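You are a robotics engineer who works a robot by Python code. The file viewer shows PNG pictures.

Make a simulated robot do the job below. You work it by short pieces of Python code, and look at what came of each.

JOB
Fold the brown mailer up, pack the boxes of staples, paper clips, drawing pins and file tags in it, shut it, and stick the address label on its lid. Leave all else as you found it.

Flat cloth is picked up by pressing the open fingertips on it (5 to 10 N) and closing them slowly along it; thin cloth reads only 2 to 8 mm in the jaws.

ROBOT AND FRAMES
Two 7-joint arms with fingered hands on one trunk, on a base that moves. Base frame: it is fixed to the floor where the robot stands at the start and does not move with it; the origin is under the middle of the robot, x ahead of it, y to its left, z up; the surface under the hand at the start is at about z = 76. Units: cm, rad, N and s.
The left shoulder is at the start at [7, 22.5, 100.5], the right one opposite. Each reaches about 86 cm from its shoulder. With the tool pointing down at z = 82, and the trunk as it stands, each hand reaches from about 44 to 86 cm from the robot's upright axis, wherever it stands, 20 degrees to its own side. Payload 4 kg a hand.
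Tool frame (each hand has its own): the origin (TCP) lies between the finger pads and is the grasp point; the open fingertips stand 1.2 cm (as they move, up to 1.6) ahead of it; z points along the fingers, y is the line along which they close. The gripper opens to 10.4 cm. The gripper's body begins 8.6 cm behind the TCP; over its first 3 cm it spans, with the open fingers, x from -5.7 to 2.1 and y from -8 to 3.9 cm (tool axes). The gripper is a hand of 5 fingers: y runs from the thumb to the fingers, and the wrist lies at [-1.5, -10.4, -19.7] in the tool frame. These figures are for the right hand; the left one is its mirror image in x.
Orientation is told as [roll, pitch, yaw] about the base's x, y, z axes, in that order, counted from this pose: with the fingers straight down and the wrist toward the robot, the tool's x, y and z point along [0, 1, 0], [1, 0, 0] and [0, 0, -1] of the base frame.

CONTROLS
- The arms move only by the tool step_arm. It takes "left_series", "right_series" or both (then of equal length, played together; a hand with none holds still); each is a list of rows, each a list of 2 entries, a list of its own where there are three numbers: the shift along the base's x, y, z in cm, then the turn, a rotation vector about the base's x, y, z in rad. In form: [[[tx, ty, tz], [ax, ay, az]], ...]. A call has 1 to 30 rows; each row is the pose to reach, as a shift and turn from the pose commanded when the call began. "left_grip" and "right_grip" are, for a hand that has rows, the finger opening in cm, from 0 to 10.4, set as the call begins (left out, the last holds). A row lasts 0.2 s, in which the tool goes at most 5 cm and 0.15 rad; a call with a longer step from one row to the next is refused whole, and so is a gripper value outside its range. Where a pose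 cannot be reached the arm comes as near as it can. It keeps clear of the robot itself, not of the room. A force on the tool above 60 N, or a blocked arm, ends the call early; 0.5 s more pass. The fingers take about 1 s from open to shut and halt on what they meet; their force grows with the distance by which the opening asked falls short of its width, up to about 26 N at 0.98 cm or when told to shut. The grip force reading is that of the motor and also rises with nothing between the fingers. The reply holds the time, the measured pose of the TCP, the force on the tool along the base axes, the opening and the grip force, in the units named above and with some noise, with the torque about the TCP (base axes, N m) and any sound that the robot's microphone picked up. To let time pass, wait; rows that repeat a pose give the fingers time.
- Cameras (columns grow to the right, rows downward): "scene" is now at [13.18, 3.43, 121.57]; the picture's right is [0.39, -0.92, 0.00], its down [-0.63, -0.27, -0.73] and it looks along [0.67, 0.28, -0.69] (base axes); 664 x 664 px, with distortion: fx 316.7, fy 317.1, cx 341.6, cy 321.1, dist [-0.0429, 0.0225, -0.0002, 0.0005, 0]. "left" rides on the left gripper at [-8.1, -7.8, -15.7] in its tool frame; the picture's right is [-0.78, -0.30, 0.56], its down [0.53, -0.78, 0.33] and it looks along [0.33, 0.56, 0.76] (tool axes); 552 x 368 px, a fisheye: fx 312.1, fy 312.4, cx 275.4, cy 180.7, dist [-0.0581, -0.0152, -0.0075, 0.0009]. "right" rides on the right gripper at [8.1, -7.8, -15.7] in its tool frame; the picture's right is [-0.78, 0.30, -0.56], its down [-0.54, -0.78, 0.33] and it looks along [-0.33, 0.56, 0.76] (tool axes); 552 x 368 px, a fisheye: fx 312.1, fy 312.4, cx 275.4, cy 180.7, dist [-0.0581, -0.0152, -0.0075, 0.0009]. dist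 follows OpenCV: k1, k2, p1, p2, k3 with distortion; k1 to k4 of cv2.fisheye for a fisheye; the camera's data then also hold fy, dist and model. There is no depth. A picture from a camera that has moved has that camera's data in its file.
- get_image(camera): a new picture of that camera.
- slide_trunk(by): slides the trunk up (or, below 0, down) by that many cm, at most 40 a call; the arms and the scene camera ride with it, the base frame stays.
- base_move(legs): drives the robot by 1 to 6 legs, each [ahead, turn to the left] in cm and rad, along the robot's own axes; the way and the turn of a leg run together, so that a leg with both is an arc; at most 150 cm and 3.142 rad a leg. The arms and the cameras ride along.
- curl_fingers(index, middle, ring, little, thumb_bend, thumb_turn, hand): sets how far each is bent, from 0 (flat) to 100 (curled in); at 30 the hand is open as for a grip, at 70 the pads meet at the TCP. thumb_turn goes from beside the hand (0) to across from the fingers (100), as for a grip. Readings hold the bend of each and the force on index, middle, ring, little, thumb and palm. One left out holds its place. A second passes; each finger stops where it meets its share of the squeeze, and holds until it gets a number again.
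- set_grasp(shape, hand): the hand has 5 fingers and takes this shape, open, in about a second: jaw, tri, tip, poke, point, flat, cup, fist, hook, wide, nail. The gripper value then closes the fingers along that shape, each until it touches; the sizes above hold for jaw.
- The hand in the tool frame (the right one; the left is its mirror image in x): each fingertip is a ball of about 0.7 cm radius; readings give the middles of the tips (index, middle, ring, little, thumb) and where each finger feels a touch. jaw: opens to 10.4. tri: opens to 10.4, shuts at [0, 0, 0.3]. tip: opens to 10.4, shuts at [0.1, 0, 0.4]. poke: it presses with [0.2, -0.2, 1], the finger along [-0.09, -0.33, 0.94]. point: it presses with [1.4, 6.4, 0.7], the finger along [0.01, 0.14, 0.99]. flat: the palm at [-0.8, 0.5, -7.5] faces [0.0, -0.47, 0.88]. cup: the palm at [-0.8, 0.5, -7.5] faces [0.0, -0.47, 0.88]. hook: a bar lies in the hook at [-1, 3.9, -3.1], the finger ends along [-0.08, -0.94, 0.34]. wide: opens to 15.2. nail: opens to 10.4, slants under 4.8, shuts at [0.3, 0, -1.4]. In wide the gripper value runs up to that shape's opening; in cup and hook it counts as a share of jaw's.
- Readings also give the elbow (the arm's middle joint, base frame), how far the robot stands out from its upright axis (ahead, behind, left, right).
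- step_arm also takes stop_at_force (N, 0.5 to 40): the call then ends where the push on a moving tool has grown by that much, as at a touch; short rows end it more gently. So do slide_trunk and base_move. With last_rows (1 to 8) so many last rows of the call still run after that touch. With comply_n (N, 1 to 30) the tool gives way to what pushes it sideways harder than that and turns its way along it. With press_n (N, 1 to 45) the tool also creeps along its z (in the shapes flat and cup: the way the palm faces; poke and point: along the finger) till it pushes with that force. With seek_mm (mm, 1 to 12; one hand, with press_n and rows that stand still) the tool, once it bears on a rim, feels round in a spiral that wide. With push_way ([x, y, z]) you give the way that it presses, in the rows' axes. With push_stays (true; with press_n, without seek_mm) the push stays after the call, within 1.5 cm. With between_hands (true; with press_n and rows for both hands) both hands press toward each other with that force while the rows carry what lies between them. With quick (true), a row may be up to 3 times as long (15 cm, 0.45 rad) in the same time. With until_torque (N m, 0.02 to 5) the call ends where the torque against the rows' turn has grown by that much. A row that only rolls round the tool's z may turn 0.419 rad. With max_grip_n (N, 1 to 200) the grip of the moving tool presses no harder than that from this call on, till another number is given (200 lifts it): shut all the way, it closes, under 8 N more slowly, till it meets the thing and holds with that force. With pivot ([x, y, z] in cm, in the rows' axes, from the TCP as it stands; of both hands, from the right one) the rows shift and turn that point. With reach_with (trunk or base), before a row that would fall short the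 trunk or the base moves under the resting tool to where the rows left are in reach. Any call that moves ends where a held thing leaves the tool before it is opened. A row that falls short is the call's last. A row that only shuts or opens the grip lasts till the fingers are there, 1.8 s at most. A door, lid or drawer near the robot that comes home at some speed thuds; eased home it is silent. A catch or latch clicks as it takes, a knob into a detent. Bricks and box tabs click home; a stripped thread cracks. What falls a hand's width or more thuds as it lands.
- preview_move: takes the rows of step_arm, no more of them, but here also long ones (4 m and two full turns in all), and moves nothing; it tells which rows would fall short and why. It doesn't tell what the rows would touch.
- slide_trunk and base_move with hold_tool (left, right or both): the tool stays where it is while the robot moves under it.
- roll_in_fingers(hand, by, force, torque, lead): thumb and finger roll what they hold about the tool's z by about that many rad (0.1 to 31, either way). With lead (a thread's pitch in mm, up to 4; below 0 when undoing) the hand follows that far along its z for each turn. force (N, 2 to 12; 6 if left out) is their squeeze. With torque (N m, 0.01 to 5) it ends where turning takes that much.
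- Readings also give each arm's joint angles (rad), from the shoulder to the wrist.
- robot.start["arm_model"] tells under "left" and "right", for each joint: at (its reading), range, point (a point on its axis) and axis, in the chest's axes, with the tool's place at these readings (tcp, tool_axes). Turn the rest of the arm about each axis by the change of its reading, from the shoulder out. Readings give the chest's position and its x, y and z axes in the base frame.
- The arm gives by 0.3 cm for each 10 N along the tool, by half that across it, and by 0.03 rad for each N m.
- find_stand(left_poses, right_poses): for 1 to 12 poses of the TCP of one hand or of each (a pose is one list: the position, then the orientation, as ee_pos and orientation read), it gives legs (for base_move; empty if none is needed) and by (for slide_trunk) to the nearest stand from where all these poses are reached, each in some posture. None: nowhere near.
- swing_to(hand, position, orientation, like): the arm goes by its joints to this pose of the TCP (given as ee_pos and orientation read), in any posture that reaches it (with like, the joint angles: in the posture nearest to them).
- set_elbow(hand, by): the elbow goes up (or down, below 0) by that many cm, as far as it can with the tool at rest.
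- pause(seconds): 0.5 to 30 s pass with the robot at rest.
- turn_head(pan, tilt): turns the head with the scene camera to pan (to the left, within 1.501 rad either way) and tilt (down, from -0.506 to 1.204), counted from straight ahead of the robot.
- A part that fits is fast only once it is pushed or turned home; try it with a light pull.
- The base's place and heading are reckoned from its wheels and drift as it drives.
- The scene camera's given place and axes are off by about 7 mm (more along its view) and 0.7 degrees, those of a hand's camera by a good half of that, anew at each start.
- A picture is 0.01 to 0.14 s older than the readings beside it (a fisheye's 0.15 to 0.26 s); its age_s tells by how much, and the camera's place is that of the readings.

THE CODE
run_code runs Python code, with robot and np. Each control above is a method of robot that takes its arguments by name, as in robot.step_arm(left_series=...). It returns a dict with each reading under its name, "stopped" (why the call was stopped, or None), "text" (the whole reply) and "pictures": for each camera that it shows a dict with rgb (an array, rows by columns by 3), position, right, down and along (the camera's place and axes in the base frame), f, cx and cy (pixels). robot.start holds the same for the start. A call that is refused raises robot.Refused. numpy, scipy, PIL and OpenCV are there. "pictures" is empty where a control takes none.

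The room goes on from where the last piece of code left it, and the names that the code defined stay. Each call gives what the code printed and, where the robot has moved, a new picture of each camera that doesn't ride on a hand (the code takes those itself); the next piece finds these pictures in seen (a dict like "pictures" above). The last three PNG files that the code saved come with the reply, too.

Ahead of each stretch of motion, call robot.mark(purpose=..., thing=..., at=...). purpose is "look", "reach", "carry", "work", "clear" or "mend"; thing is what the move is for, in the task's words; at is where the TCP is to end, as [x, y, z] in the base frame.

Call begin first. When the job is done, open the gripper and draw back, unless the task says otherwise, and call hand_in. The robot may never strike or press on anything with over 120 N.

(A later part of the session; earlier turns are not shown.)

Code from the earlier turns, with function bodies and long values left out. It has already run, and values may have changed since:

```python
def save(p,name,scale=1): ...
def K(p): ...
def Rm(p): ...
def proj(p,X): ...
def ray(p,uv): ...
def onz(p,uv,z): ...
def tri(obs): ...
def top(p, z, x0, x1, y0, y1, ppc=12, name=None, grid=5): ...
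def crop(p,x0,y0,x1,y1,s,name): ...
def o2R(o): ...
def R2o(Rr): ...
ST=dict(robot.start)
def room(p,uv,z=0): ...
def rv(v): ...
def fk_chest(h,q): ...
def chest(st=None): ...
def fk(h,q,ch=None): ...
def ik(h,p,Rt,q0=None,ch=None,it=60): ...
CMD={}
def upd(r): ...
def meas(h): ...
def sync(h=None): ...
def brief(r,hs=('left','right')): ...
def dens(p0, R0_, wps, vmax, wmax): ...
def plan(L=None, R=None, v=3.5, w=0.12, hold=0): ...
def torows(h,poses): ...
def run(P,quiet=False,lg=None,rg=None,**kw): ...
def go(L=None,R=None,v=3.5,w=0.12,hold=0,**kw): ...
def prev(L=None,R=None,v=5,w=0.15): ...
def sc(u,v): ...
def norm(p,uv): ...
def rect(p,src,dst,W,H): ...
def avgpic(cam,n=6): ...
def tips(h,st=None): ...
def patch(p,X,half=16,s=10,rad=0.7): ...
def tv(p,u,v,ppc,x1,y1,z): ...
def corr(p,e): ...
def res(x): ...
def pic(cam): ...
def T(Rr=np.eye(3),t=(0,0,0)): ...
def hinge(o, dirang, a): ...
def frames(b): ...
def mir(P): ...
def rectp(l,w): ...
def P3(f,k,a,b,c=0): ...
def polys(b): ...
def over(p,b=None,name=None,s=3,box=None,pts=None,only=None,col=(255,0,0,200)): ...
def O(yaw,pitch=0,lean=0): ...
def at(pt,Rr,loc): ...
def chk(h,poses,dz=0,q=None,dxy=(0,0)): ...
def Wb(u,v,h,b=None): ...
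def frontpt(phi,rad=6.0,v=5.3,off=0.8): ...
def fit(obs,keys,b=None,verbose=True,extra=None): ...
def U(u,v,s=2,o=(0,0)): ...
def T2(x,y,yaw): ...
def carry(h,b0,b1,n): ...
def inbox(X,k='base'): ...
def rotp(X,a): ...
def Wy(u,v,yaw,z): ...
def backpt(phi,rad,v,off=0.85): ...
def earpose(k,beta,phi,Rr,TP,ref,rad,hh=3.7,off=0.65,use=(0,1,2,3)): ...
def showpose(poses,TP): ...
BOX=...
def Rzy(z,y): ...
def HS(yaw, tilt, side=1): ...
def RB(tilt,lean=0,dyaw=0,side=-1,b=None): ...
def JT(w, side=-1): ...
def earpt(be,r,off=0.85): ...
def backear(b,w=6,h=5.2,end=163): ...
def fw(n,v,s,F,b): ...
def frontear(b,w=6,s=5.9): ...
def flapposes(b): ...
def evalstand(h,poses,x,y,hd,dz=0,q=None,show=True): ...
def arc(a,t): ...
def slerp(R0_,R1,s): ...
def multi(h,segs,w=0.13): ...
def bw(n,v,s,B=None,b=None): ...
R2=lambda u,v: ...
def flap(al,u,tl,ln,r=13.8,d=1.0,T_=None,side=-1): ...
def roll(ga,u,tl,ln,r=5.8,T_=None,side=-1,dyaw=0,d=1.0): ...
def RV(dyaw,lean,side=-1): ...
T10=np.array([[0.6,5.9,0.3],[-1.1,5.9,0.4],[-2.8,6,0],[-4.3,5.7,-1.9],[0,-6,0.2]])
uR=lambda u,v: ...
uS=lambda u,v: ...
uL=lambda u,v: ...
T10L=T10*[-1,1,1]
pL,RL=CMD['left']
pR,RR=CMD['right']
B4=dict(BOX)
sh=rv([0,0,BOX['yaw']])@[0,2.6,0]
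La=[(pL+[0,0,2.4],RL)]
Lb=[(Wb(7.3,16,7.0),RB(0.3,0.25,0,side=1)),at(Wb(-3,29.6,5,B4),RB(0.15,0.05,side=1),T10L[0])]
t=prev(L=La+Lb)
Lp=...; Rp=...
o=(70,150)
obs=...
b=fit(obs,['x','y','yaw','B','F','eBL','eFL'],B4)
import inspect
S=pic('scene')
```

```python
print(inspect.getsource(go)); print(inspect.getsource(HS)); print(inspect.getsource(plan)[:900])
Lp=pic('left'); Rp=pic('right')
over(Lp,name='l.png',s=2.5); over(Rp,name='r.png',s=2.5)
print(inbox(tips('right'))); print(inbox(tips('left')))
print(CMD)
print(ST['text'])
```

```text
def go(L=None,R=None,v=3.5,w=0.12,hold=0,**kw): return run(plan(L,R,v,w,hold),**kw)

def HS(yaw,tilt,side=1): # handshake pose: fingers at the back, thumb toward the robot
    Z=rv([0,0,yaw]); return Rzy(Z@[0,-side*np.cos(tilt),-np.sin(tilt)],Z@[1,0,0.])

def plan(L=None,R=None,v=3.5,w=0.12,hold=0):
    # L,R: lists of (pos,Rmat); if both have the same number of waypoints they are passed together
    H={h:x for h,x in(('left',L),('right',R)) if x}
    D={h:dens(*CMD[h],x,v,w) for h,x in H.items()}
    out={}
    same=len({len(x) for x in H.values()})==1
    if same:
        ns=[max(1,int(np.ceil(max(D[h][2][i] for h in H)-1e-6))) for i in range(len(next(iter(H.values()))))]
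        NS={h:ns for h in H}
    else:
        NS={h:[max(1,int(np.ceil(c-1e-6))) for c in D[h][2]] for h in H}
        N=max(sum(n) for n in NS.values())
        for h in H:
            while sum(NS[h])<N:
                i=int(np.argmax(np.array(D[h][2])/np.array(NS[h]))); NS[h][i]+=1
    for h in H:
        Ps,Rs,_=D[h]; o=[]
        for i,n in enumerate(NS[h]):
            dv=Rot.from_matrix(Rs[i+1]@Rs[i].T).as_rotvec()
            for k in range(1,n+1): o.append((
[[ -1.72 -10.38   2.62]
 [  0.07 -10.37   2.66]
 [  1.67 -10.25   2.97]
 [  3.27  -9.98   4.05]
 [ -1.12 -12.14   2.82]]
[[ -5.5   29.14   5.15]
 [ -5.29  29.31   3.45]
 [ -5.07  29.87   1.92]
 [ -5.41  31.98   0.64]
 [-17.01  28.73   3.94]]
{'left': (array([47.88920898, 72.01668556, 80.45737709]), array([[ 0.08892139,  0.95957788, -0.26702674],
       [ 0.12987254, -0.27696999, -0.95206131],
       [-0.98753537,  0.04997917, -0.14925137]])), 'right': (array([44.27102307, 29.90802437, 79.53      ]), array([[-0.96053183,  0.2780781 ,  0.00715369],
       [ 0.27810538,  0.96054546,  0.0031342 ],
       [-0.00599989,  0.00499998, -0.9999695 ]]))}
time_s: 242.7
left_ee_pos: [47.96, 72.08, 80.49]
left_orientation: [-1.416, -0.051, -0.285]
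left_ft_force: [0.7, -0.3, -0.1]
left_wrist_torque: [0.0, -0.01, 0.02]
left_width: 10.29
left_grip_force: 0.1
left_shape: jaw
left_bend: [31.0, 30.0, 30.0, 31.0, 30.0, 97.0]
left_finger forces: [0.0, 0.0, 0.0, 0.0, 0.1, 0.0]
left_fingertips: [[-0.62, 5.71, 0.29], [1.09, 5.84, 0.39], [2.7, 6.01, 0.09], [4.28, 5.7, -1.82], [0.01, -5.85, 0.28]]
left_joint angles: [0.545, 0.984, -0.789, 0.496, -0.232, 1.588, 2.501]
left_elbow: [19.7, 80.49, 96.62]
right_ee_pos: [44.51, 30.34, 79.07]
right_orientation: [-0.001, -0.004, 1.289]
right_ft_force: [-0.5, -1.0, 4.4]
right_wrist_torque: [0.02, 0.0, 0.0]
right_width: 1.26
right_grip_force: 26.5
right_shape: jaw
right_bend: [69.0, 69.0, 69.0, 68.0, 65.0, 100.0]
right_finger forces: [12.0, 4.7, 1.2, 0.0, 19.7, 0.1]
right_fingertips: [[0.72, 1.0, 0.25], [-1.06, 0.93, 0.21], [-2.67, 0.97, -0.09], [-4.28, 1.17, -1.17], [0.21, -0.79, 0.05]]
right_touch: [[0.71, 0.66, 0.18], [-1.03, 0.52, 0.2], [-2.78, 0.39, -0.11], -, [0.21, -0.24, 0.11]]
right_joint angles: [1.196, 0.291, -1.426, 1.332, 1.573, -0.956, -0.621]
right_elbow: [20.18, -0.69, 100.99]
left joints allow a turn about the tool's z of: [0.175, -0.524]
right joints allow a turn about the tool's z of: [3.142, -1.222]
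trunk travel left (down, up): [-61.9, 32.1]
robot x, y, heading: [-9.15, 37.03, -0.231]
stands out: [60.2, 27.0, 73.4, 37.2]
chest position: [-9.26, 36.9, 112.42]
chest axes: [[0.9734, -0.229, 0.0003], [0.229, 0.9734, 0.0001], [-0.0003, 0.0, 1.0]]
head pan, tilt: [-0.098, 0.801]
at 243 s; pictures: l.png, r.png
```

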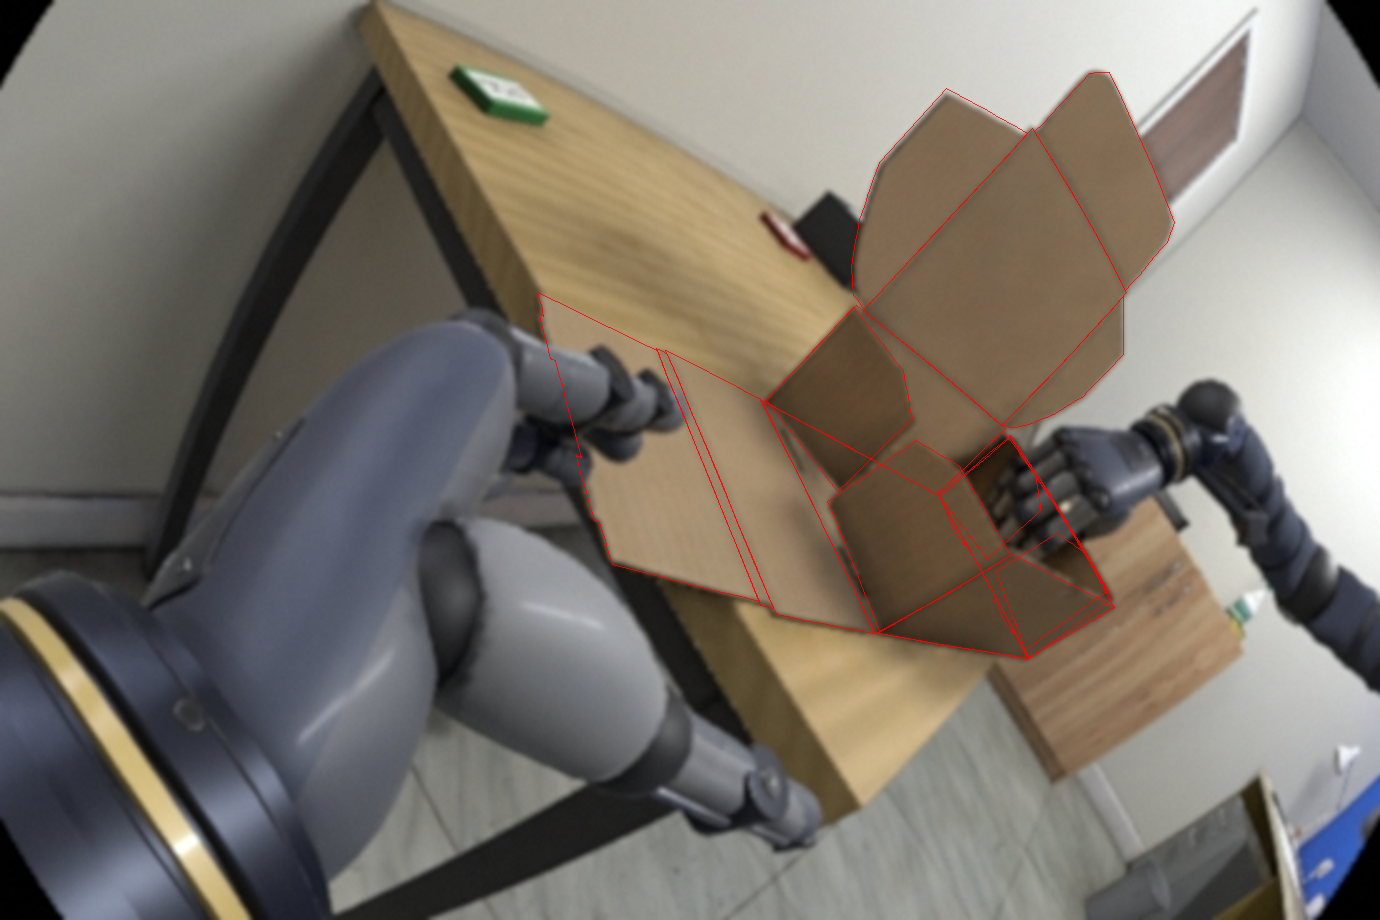

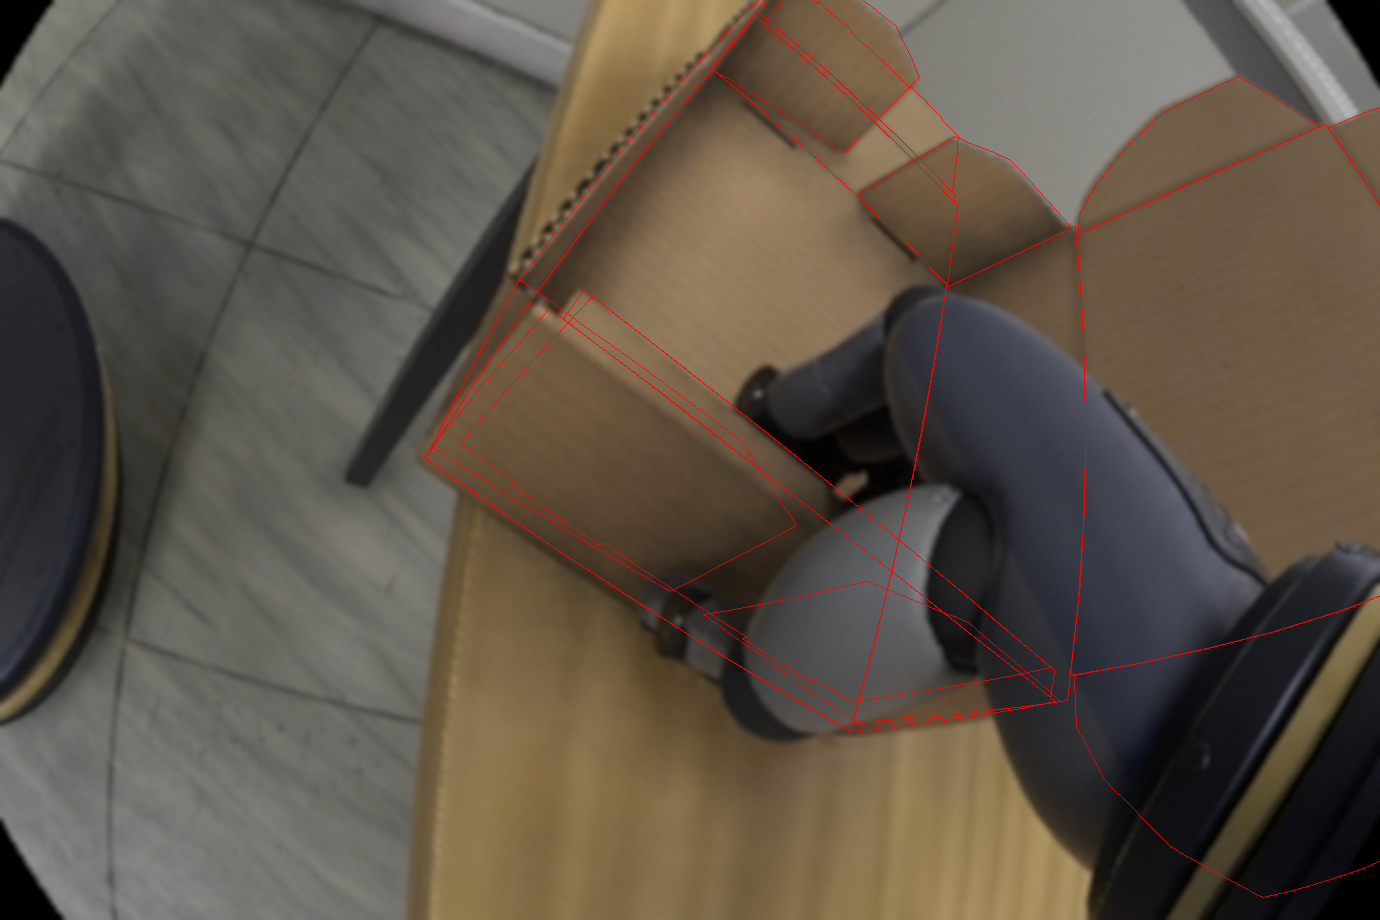

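```python
robot.mark(purpose='work',thing='right side wall of the mailer (check that its tabs hold)',at=list(map(float,CMD['right'][0].round(1))))
r=go(R=[CMD['right']],hold=2,rg=4.0)
print(r['text'])
print(inbox(tips('right')))
Lp=pic('left'); Rp=pic('right'); S=pic('scene')
over(Rp,name='r.png',s=2.5); crop(S,230,280,330,420,8,'s.png')
```

```text
t=245.5 stopped=None
 r p=[44.34, 30.27, 79.07] o=[-0.002, -0.004, 1.289] F=[-1.2, 0.6, 0.0] T=[-0.05, -0.02, -0.02] w=4.13 ff=[0.0, 0.0, 0.0, 0.0, 0.0, 0.0] q=[1.2, 0.3, -1.43, 1.34, 1.57, -0.96, -0.61]
 ! right joints allow a turn about the tool's z of: [3.142, -1.222]
time_s: 245.5
left_ee_pos: [47.99, 72.12, 80.46]
left_orientation: [-1.416, -0.051, -0.285]
left_ft_force: [0.0, 0.2, -0.3]
left_mean force: [0.1, 0.09, 0.16]
left_wrist_torque: [-0.03, 0.01, -0.01]
left_width: 10.29
left_grip_force: 0.0
left_shape: jaw
left_bend: [31.0, 30.0, 30.0, 31.0, 30.0, 97.0]
left_finger forces: [0.0, 0.0, 0.0, 0.0, 0.0, 0.0]
left_fingertips: [[-0.62, 5.71, 0.29], [1.09, 5.84, 0.39], [2.7, 6.01, 0.09], [4.28, 5.7, -1.82], [0.01, -5.85, 0.28]]
left_joint angles: [0.545, 0.986, -0.789, 0.497, -0.232, 1.588, 2.501]
left_elbow: [19.7, 80.49, 96.62]
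right_ee_pos: [44.34, 30.27, 79.07]
right_orientation: [-0.002, -0.004, 1.289]
right_ft_force: [-1.2, 0.6, 0.0]
right_mean force: [0.12, 0.03, 0.3]
right_wrist_torque: [-0.05, -0.02, -0.02]
right_width: 4.13
right_grip_force: 0.0
right_shape: jaw
right_bend: [55.0, 55.0, 55.0, 54.0, 54.0, 100.0]
right_finger forces: [0.0, 0.0, 0.0, 0.0, 0.0, 0.0]
right_fingertips: [[0.7, 2.67, 0.38], [-1.08, 2.71, 0.38], [-2.67, 2.72, -0.01], [-4.35, 3.05, -1.22], [0.06, -2.78, 0.37]]
right_joint angles: [1.196, 0.295, -1.428, 1.34, 1.571, -0.958, -0.614]
right_elbow: [19.93, -1.09, 101.06]
right joints allow a turn about the tool's z of: [3.142, -1.222]
trunk travel left (down, up): [-62.0, 32.0]
robot x, y, heading: [-9.15, 37.03, -0.231]
stands out: [60.0, 27.0, 73.4, 37.3]
chest position: [-9.14, 36.89, 112.42]
chest axes: [[0.9734, -0.229, -0.0001], [0.229, 0.9734, -0.0002], [0.0002, 0.0002, 1.0]]
head pan, tilt: [-0.098, 0.801]
[[ -1.91  -8.83   2.5 ]
 [ -0.14  -8.71   2.5 ]
 [  1.45  -8.62   2.9 ]
 [  3.11  -8.22   4.11]
 [ -1.02 -14.24   2.49]]
at 245 s; pictures: scene, r.png, s.png
```

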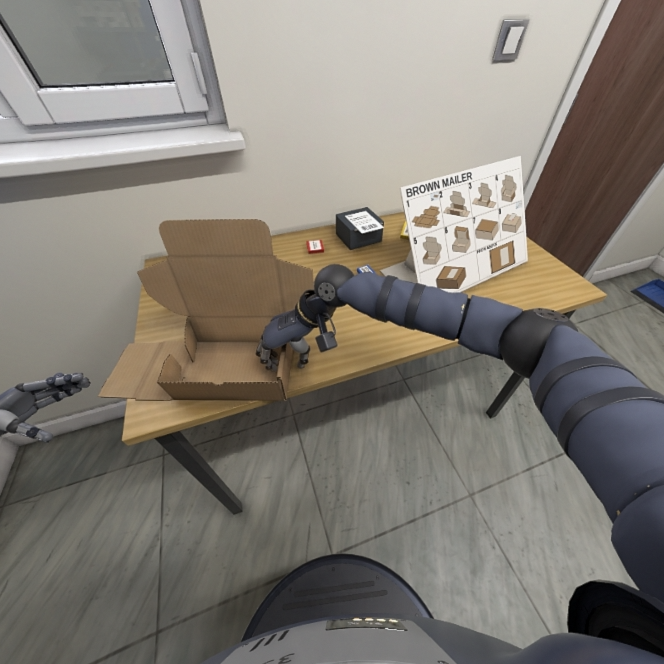

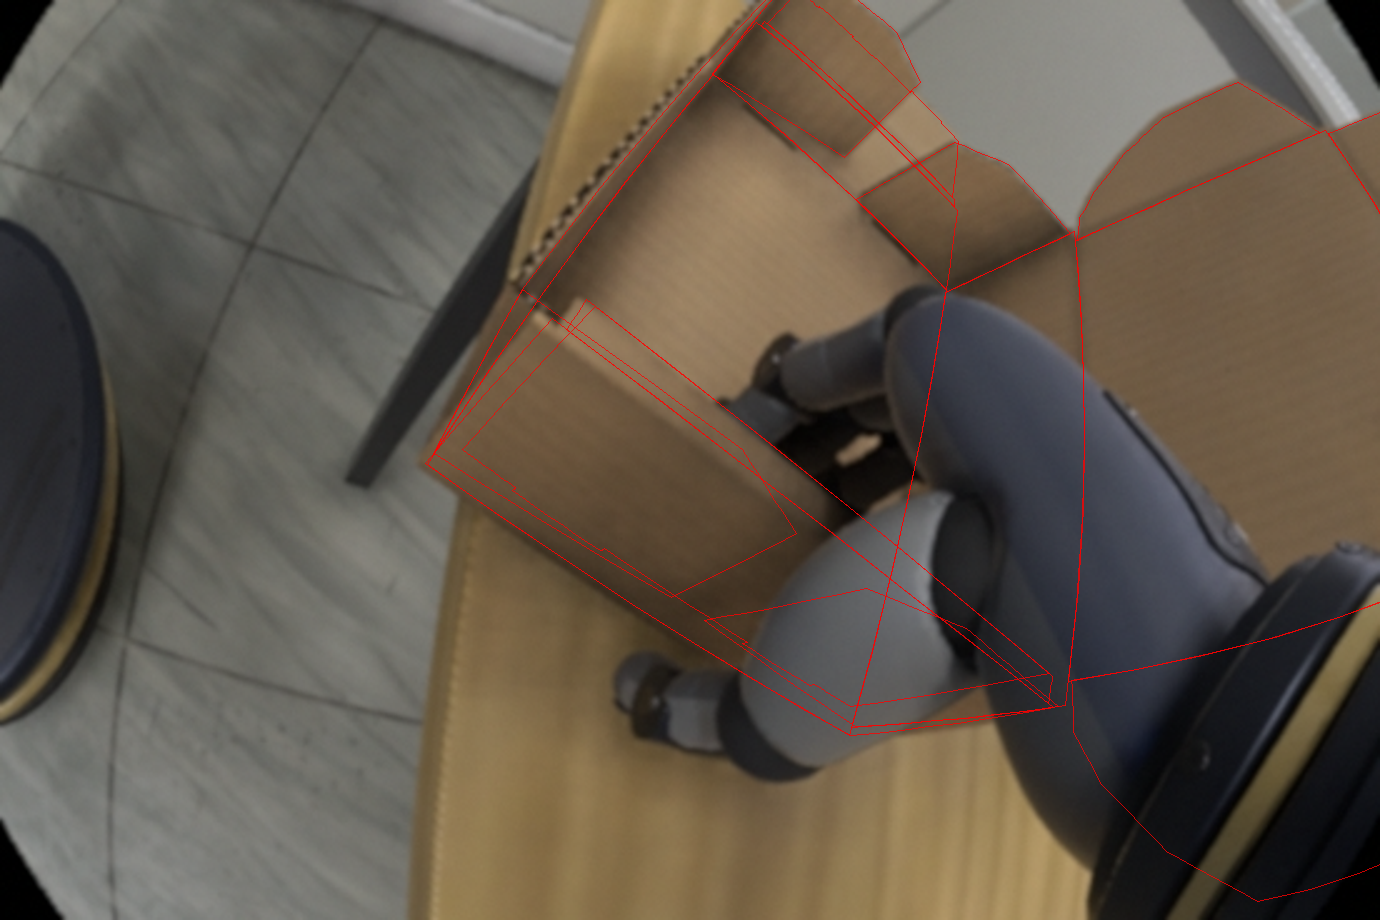

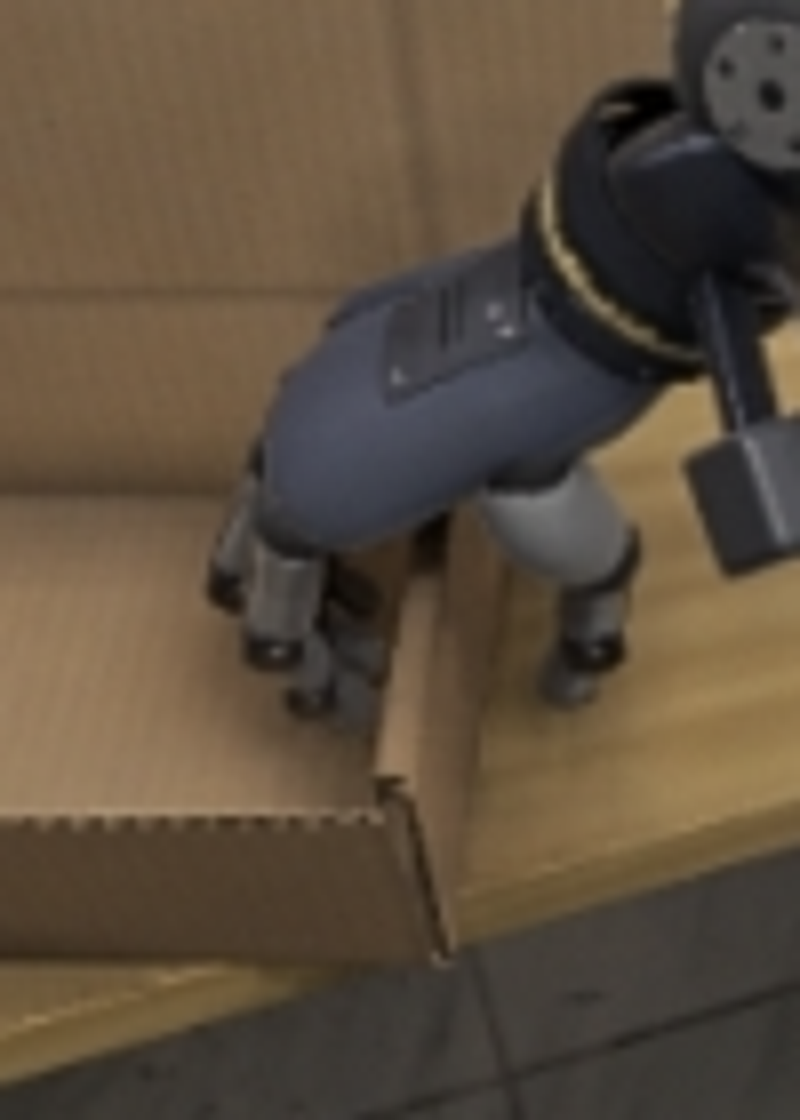

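```python
def LP(u,v,h,tl,ln=0,dy=0): return at(Wb(u,v,h),RB(tl,ln,dy,side=1),T10L[0])
def flapL(al,u,tl,ln,dy=0,r=13.8,d=1.0):
    a=np.radians(al); return at(Wb(u,11.5+r*np.cos(a)+d*np.sin(a),r*np.sin(a)-d*np.cos(a)),RB(tl,ln,dy,side=1),T10L[0])
for u0,dy in ((-3,0),(-4,0.15),(-4,0.3)):
    print('u',u0,'dy',dy)
    Ls=[LP(u0,29.6,-0.5,0.1,0,dy),LP(u0,28.6,-2.1,0.1,0,dy),LP(u0,25.3,-2.0,0.1,0,dy)]+[flapL(al,u0,0.1+0.28*al/95,0.1*al/95,dy*(1-al/95)) for al in (5,35,65,95)]
    chk('left',Ls)
    showpose(Ls[:3],T10L); print([(T10L@R_.T+p).round(1).tolist() for p,R_ in Ls[2:3]])
prev(L=Ls[:3])
```

```text
u -3 dy 0
l [50.3 72.  75.2] err 3.5 0.05 q [ 0.57  0.86 -0.6   0.36 -0.48  1.63  2.57] margin 0.33 elb [21. 78. 94.] wr [44. 92. 79.]
l [50.  71.  73.6] err 3.7 0.03 q [ 0.71  0.74 -0.36  0.06 -0.82  1.78  2.48] margin 0.03 elb [25. 74. 95.] wr [44. 91. 77.]
l [49.  67.9 73.7] err 1.6 0.04 q [ 0.51  0.75 -0.25  0.36 -0.8   1.63  2.56] margin 0.33 elb [21. 76. 92.] wr [44. 89. 76.]
l [49.  68.  75.9] err 0.5 0.01 q [ 0.74  0.71 -0.43  0.03 -0.8   1.78  2.45] margin 0.00 elb [26. 73. 95.] wr [45. 90. 77.]
l [48.4 66.2 82.7] err 0.0 0.00 q [ 0.55  1.15 -0.97  0.93 -0.09  1.29  2.49] margin 0.51 elb [ 18.  84. 100.] wr [45. 88. 85.]
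l [46.7 61.3 87.5] err 0.0 0.00 q [ 0.78  1.37 -1.31  1.36  0.08  0.99  2.4 ] margin 0.61 elb [ 16.  87. 107.] wr [43. 83. 91.]
l [44.5 54.8 89.1] err 0.0 0.00 q [ 0.9   1.43 -1.41  1.67  0.07  0.69  2.35] margin 0.65 elb [ 15.  88. 109.] wr [40. 76. 94.]
[[-3.0, 29.6, -0.4], [-3.0, 29.7, -2.1], [-2.9, 30.2, -3.8], [-3.2, 32.3, -5.1], [-14.9, 29.8, -1.0]]
[[-3.0, 28.6, -2.0], [-3.0, 28.7, -3.7], [-2.9, 29.2, -5.4], [-3.2, 31.3, -6.7], [-14.9, 28.8, -2.6]]
[[-3.0, 25.3, -1.9], [-3.0, 25.4, -3.6], [-2.9, 25.9, -5.2], [-3.2, 28.0, -6.6], [-14.9, 25.5, -2.5]]
[[[54.4, 65.7, 74.3], [54.4, 65.7, 72.6], [54.7, 66.3, 70.9], [55.1, 68.3, 69.6], [43.2, 69.7, 73.7]]]
u -4 dy 0.15
l [49.1 71.5 75.2] err 0.3 0.01 q [ 0.65  0.8  -1.04  0.13 -0.04  1.66  2.45] margin 0.10 elb [23. 76. 94.] wr [42. 93. 76.]
l [48.8 70.5 73.6] err 3.0 0.07 q [ 0.69  0.7  -1.01  0.03 -0.1   1.74  2.42] margin 0.00 elb [24. 73. 93.] wr [43. 89. 74.]
l [47.7 67.4 73.7] err 0.0 0.00 q [ 0.52  0.94 -1.14  0.57  0.15  1.41  2.36] margin 0.54 elb [19. 80. 95.] wr [41. 89. 74.]
l [47.8 67.5 75.9] err 0.0 0.00 q [ 0.59  1.05 -1.32  0.72  0.29  1.34  2.32] margin 0.66 elb [19. 82. 98.] wr [41. 89. 77.]
l [47.2 66.  82.7] err 0.0 0.00 q [ 0.72  1.28 -1.41  1.12  0.27  1.15  2.3 ] margin 0.70 elb [ 17.  86. 104.] wr [42. 87. 85.]
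l [45.7 61.4 87.5] err 0.0 0.00 q [ 0.83  1.43 -1.41  1.45  0.18  0.93  2.32] margin 0.68 elb [ 15.  88. 108.] wr [41. 83. 91.]
l [43.6 55.1 89.1] err 0.0 0.00 q [ 0.88  1.46 -1.4   1.7   0.09  0.69  2.32] margin 0.68 elb [ 15.  88. 109.] wr [39. 77. 94.]
[[-4.0, 29.6, -0.4], [-4.0, 29.7, -2.1], [-4.0, 30.2, -3.8], [-4.6, 32.2, -5.1], [-15.8, 28.0, -1.0]]
[[-4.0, 28.6, -2.0], [-4.0, 28.7, -3.7], [-4.0, 29.2, -5.4], [-4.6, 31.2, -6.7], [-15.8, 27.0, -2.6]]
[[-4.0, 25.3, -1.9], [-4.0, 25.4, -3.6], [-4.0, 26.0, -5.2], [-4.6, 27.9, -6.6], [-15.8, 23.7, -2.5]]
[[[53.5, 66.0, 74.3], [53.5, 66.1, 72.6], [53.7, 66.6, 70.9], [53.8, 68.7, 69.6], [41.8, 68.3, 73.7]]]
u -4 dy 0.3
l [49.  70.6 75.2] err 0.0 0.00 q [ 0.44  1.04 -1.08  0.69  0.27  1.28  2.34] margin 0.66 elb [17. 82. 96.] wr [39. 91. 76.]
l [48.7 69.7 73.6] err 0.0 0.00 q [ 0.5   1.01 -1.26  0.66  0.39  1.29  2.28] margin 0.63 elb [18. 81. 96.] wr [39. 90. 74.]
l [47.6 66.5 73.7] err 0.0 0.00 q [ 0.48  1.08 -1.31  0.89  0.49  1.17  2.17] margin 0.83 elb [17. 83. 97.] wr [38. 87. 74.]
l [47.6 66.7 75.9] err 0.0 0.00 q [ 0.52  1.15 -1.35  0.98  0.49  1.14  2.17] margin 0.83 elb [ 17.  84. 100.] wr [38. 87. 77.]
l [47.1 65.4 82.7] err 0.0 0.00 q [ 0.66  1.34 -1.37  1.25  0.37  1.02  2.22] margin 0.78 elb [ 16.  87. 105.] wr [39. 86. 85.]
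l [45.6 61.1 87.5] err 0.0 0.00 q [ 0.76  1.45 -1.36  1.5   0.22  0.86  2.28] margin 0.72 elb [ 15.  88. 108.] wr [40. 82. 91.]
l [43.6 55.1 89.1] err 0.0 0.00 q [ 0.85  1.46 -1.37  1.7   0.08  0.69  2.33] margin 0.67 elb [ 15.  88. 109.] wr [39. 77. 94.]
[[-4.0, 29.6, -0.4], [-4.0, 29.7, -2.1], [-4.1, 30.2, -3.8], [-5.0, 32.1, -5.1], [-15.4, 26.2, -1.0]]
[[-4.0, 28.6, -2.0], [-4.0, 28.7, -3.7], [-4.1, 29.2, -5.4], [-5.0, 31.1, -6.7], [-15.4, 25.2, -2.6]]
[[-4.0, 25.3, -1.9], [-4.0, 25.4, -3.6], [-4.1, 25.9, -5.2], [-5.0, 27.8, -6.6], [-15.4, 21.9, -2.5]]
[[[53.5, 66.0, 74.3], [53.5, 66.1, 72.6], [53.6, 66.6, 70.9], [53.4, 68.7, 69.6], [41.6, 66.5, 73.7]]]
every row is in reach
left fingertips at the last pose, as now bent (base frame): [[53.2, 66.0, 74.3], [53.4, 66.0, 72.6], [53.5, 66.6, 71.0], [53.2, 68.6, 69.6], [41.6, 66.5, 73.7]]
at 245 s; pictures: scene
```

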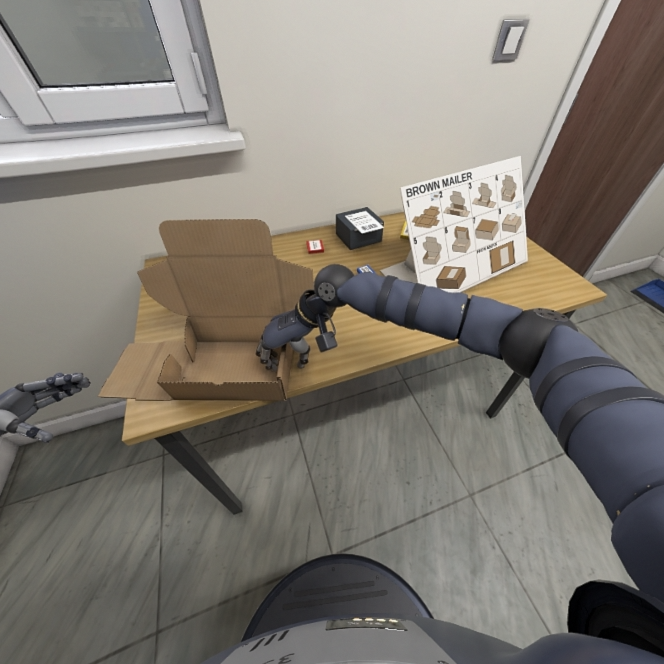

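```python
Rh=RV(1.57,-0.06)
pR=at(Wb(-0.2,-4.2,1.15),Rh,T10[1])
showpose([pR],T10)
u0,dy=-4,0.3
Ls=[LP(u0,29.8,-0.3,0.1,0,dy),LP(u0,28.8,-2.1,0.1,0,dy),LP(u0,25.3,-2.0,0.1,0,dy)]
t=prev(L=Ls,R=[pR])
if 'short' not in t:
    robot.mark(purpose='reach',thing='left side flap of the mailer (right hand holds the floor down)',at=list(map(float,Ls[-1][0].round(1))))
    r=go(L=Ls,R=[pR],v=2.5,rg=10.4)
    r=go(R=[CMD['right']],hold=2,press_n=14,push_stays=True)
    print(inbox(tips('right'))); print(inbox(tips('left')))
    Lp=pic('left'); over(Lp,name='l.png',s=2.5)
```

```text
[[-1.9, -4.2, 1.4], [-0.2, -4.2, 1.2], [1.5, -4.1, 1.6], [3.0, -4.3, 3.6], [-1.3, -16.1, 2.2]]
every row is in reach
left fingertips at the last pose, as now bent (base frame): [[53.2, 66.0, 74.3], [53.4, 66.0, 72.6], [53.5, 66.6, 71.0], [53.2, 68.6, 69.6], [41.6, 66.5, 73.7]]
right fingertips at the last pose, as now bent (base frame): [[44.9, 34.8, 76.8], [46.5, 34.3, 76.9], [48.1, 33.8, 77.2], [49.7, 33.6, 78.4], [43.7, 29.5, 77.3]]
t=247.2 stopped=None
 l p=[47.43, 66.51, 73.79] o=[-1.468, 0.002, -0.025] F=[-0.3, 0.2, -0.2] T=[0.02, 0.0, 0.01] w=10.29 ff=[0.0, 0.1, 0.0, 0.0, 0.0, 0.1] q=[0.18, 0.98, -0.65, 0.89, 0.0, 1.12, 2.38]
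 r p=[44.63, 31.96, 77.76] o=[0.0, 0.051, 1.238] F=[-1.3, -2.4, 6.2] T=[0.28, -0.17, -0.04] w=9.69 ff=[0.1, 6.7, 0.0, 0.0, 0.1, 0.1] q=[1.21, 0.22, -1.47, 1.3, 1.5, -0.96, -0.5]
 ! left joints allow a turn about the tool's z of: [0.349, -0.524]
 ! right joints allow a turn about the tool's z of: [2.618, -1.047]
t=248.3 stopped=None
 r p=[44.67, 32.09, 77.62] o=[-0.005, 0.037, 1.24] F=[-2.6, -4.4, 13.0] T=[0.69, -0.3, 0.01] w=9.87 ff=[0.0, 12.9, 0.0, 0.0, 0.0, 0.0] q=[1.2, 0.23, -1.46, 1.29, 1.5, -0.94, -0.52]
 ! right joints allow a turn about the tool's z of: [2.443, -1.047]
[[ -1.87  -3.84   0.89]
 [ -0.27  -3.66   0.84]
 [  1.38  -3.76   1.21]
 [  2.94  -3.9    3.09]
 [ -1.43 -15.43   1.43]]
[[ -4.27  25.04  -1.71]
 [ -4.17  25.15  -3.42]
 [ -4.14  25.65  -4.99]
 [ -5.06  27.52  -6.37]
 [-15.32  21.65  -2.34]]
at 248 s; pictures: scene, l.png
```

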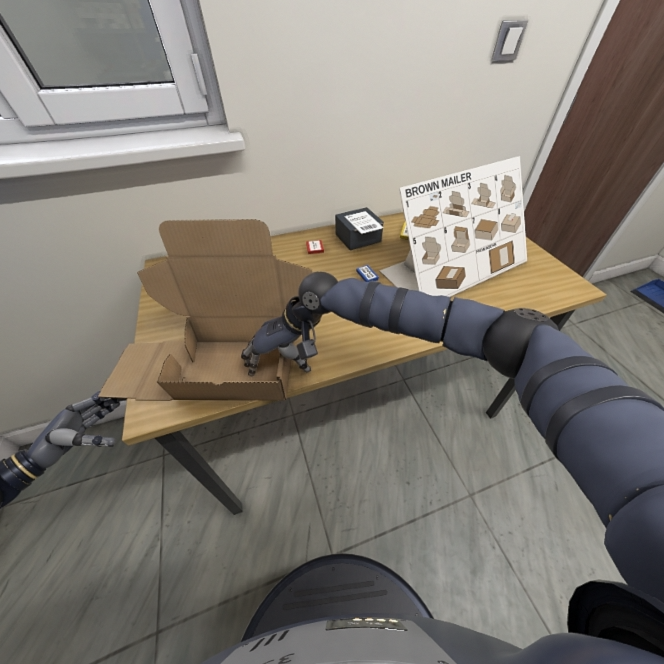

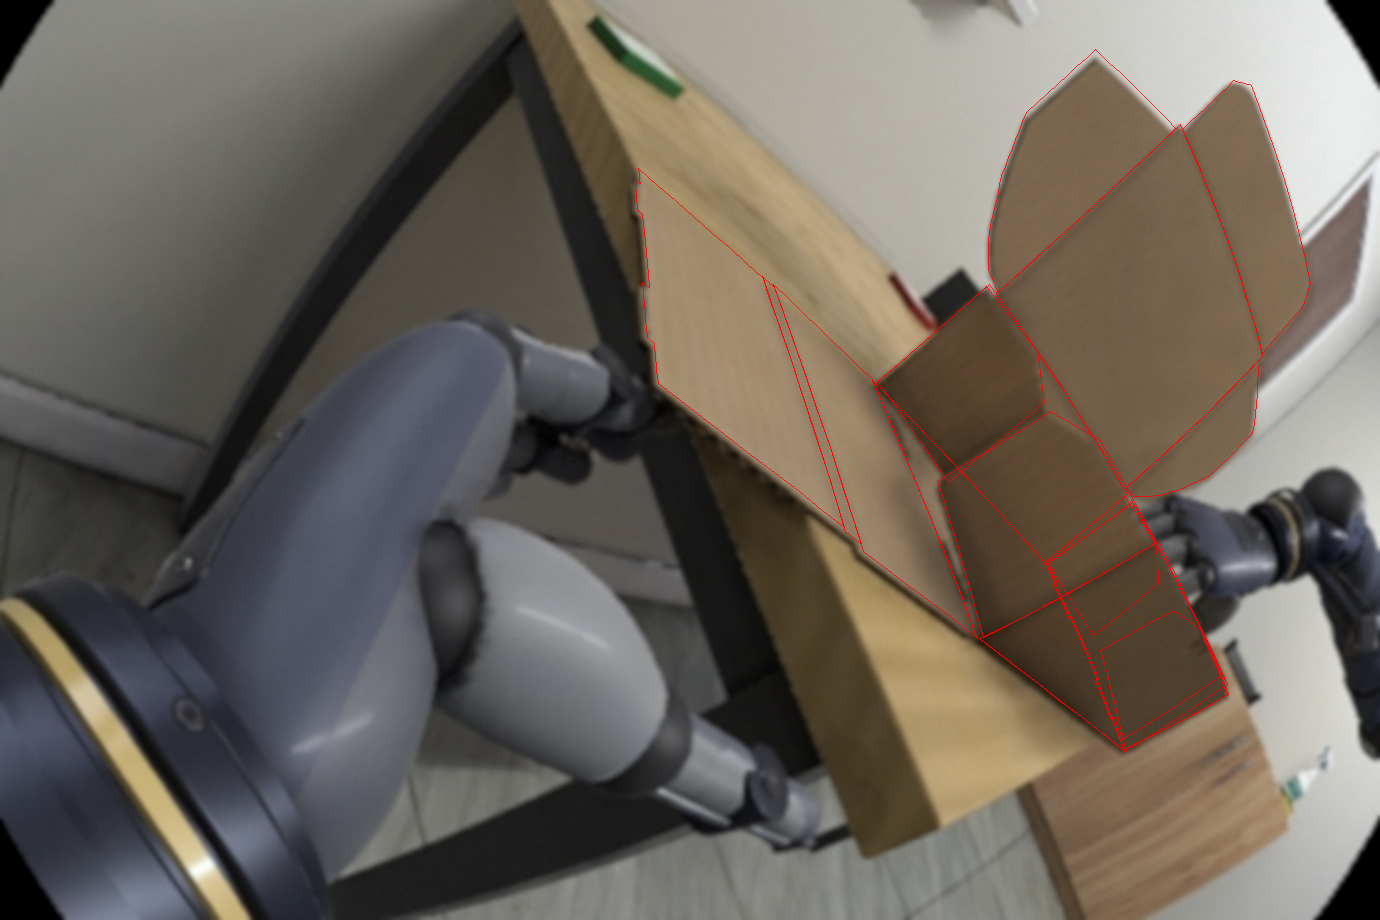

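```python
Ls=[flapL(al,-4+1.0*al/95,0.1+0.28*al/95,0.12*al/95,0.3*(1-al/110)) for al in (5,20,35,50,65,80,95)]
t=prev(L=Ls)
showpose(Ls[-2:],T10L)
if 'short' not in t:
    robot.mark(purpose='work',thing='left side flap of the mailer (fold it upright)',at=list(map(float,Ls[-1][0].round(1))))
    r=go(L=Ls,v=2.0,quiet=True); brief(r)
    print(inbox(tips('right'))); print(inbox(tips('left')))
    b2=dict(BOX,L=90,eFL=90)
    Lp=pic('left'); over(Lp,b2,name='l.png',s=2.5); Rp=pic('right'); over(Rp,b2,name='r.png',s=2.5)
    S=pic('scene'); over(S,b2,name='s.png',s=4,box=(70,150,410,490))
```

```text
every row is in reach
left fingertips at the last pose, as now bent (base frame): [[49.6, 52.4, 90.1], [50.1, 52.8, 88.5], [50.6, 53.7, 87.2], [51.1, 56.0, 86.4], [38.7, 56.0, 88.2]]
[[-3.2, 14.9, 13.5], [-3.0, 15.4, 11.9], [-2.9, 16.3, 10.4], [-3.3, 18.6, 9.6], [-14.9, 14.2, 11.8]]
[[-3.0, 11.3, 13.9], [-2.8, 11.8, 12.3], [-2.6, 12.8, 10.9], [-2.9, 15.2, 10.2], [-14.8, 11.1, 12.0]]
t=252.2 stopped=None
 l p=[44.32, 54.49, 89.04] o=[-1.193, -0.124, -0.287] F=[1.4, 0.9, 0.8] T=[-0.03, 0.0, 0.06] w=10.27 ff=[0.9, 0.0, 0.0, 0.1, 0.0, 0.1] q=[0.22, 1.38, -0.64, 1.7, -0.12, 0.64, 2.47]
 r p=[44.57, 32.07, 77.66] o=[-0.008, 0.032, 1.243] F=[-3.4, -3.8, 14.9] T=[0.78, -0.39, 0.08] w=9.87 ff=[0.0, 14.9, 0.0, 0.1, 0.0, 0.0] q=[1.19, 0.23, -1.46, 1.3, 1.5, -0.94, -0.52]
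 ! left joints allow a turn about the tool's z of: [1.745, -0.175]
[[ -1.98  -3.89   0.96]
 [ -0.35  -3.83   0.93]
 [  1.28  -3.8    1.28]
 [  2.83  -3.94   3.17]
 [ -1.5  -15.48   1.44]]
[[ -3.47  11.12  13.96]
 [ -3.01  11.74  12.41]
 [ -2.71  12.62  11.06]
 [ -3.02  14.97  10.26]
 [-14.72  10.94  12.  ]]
at 252 s; pictures: scene, l.png, r.png, s.png
```

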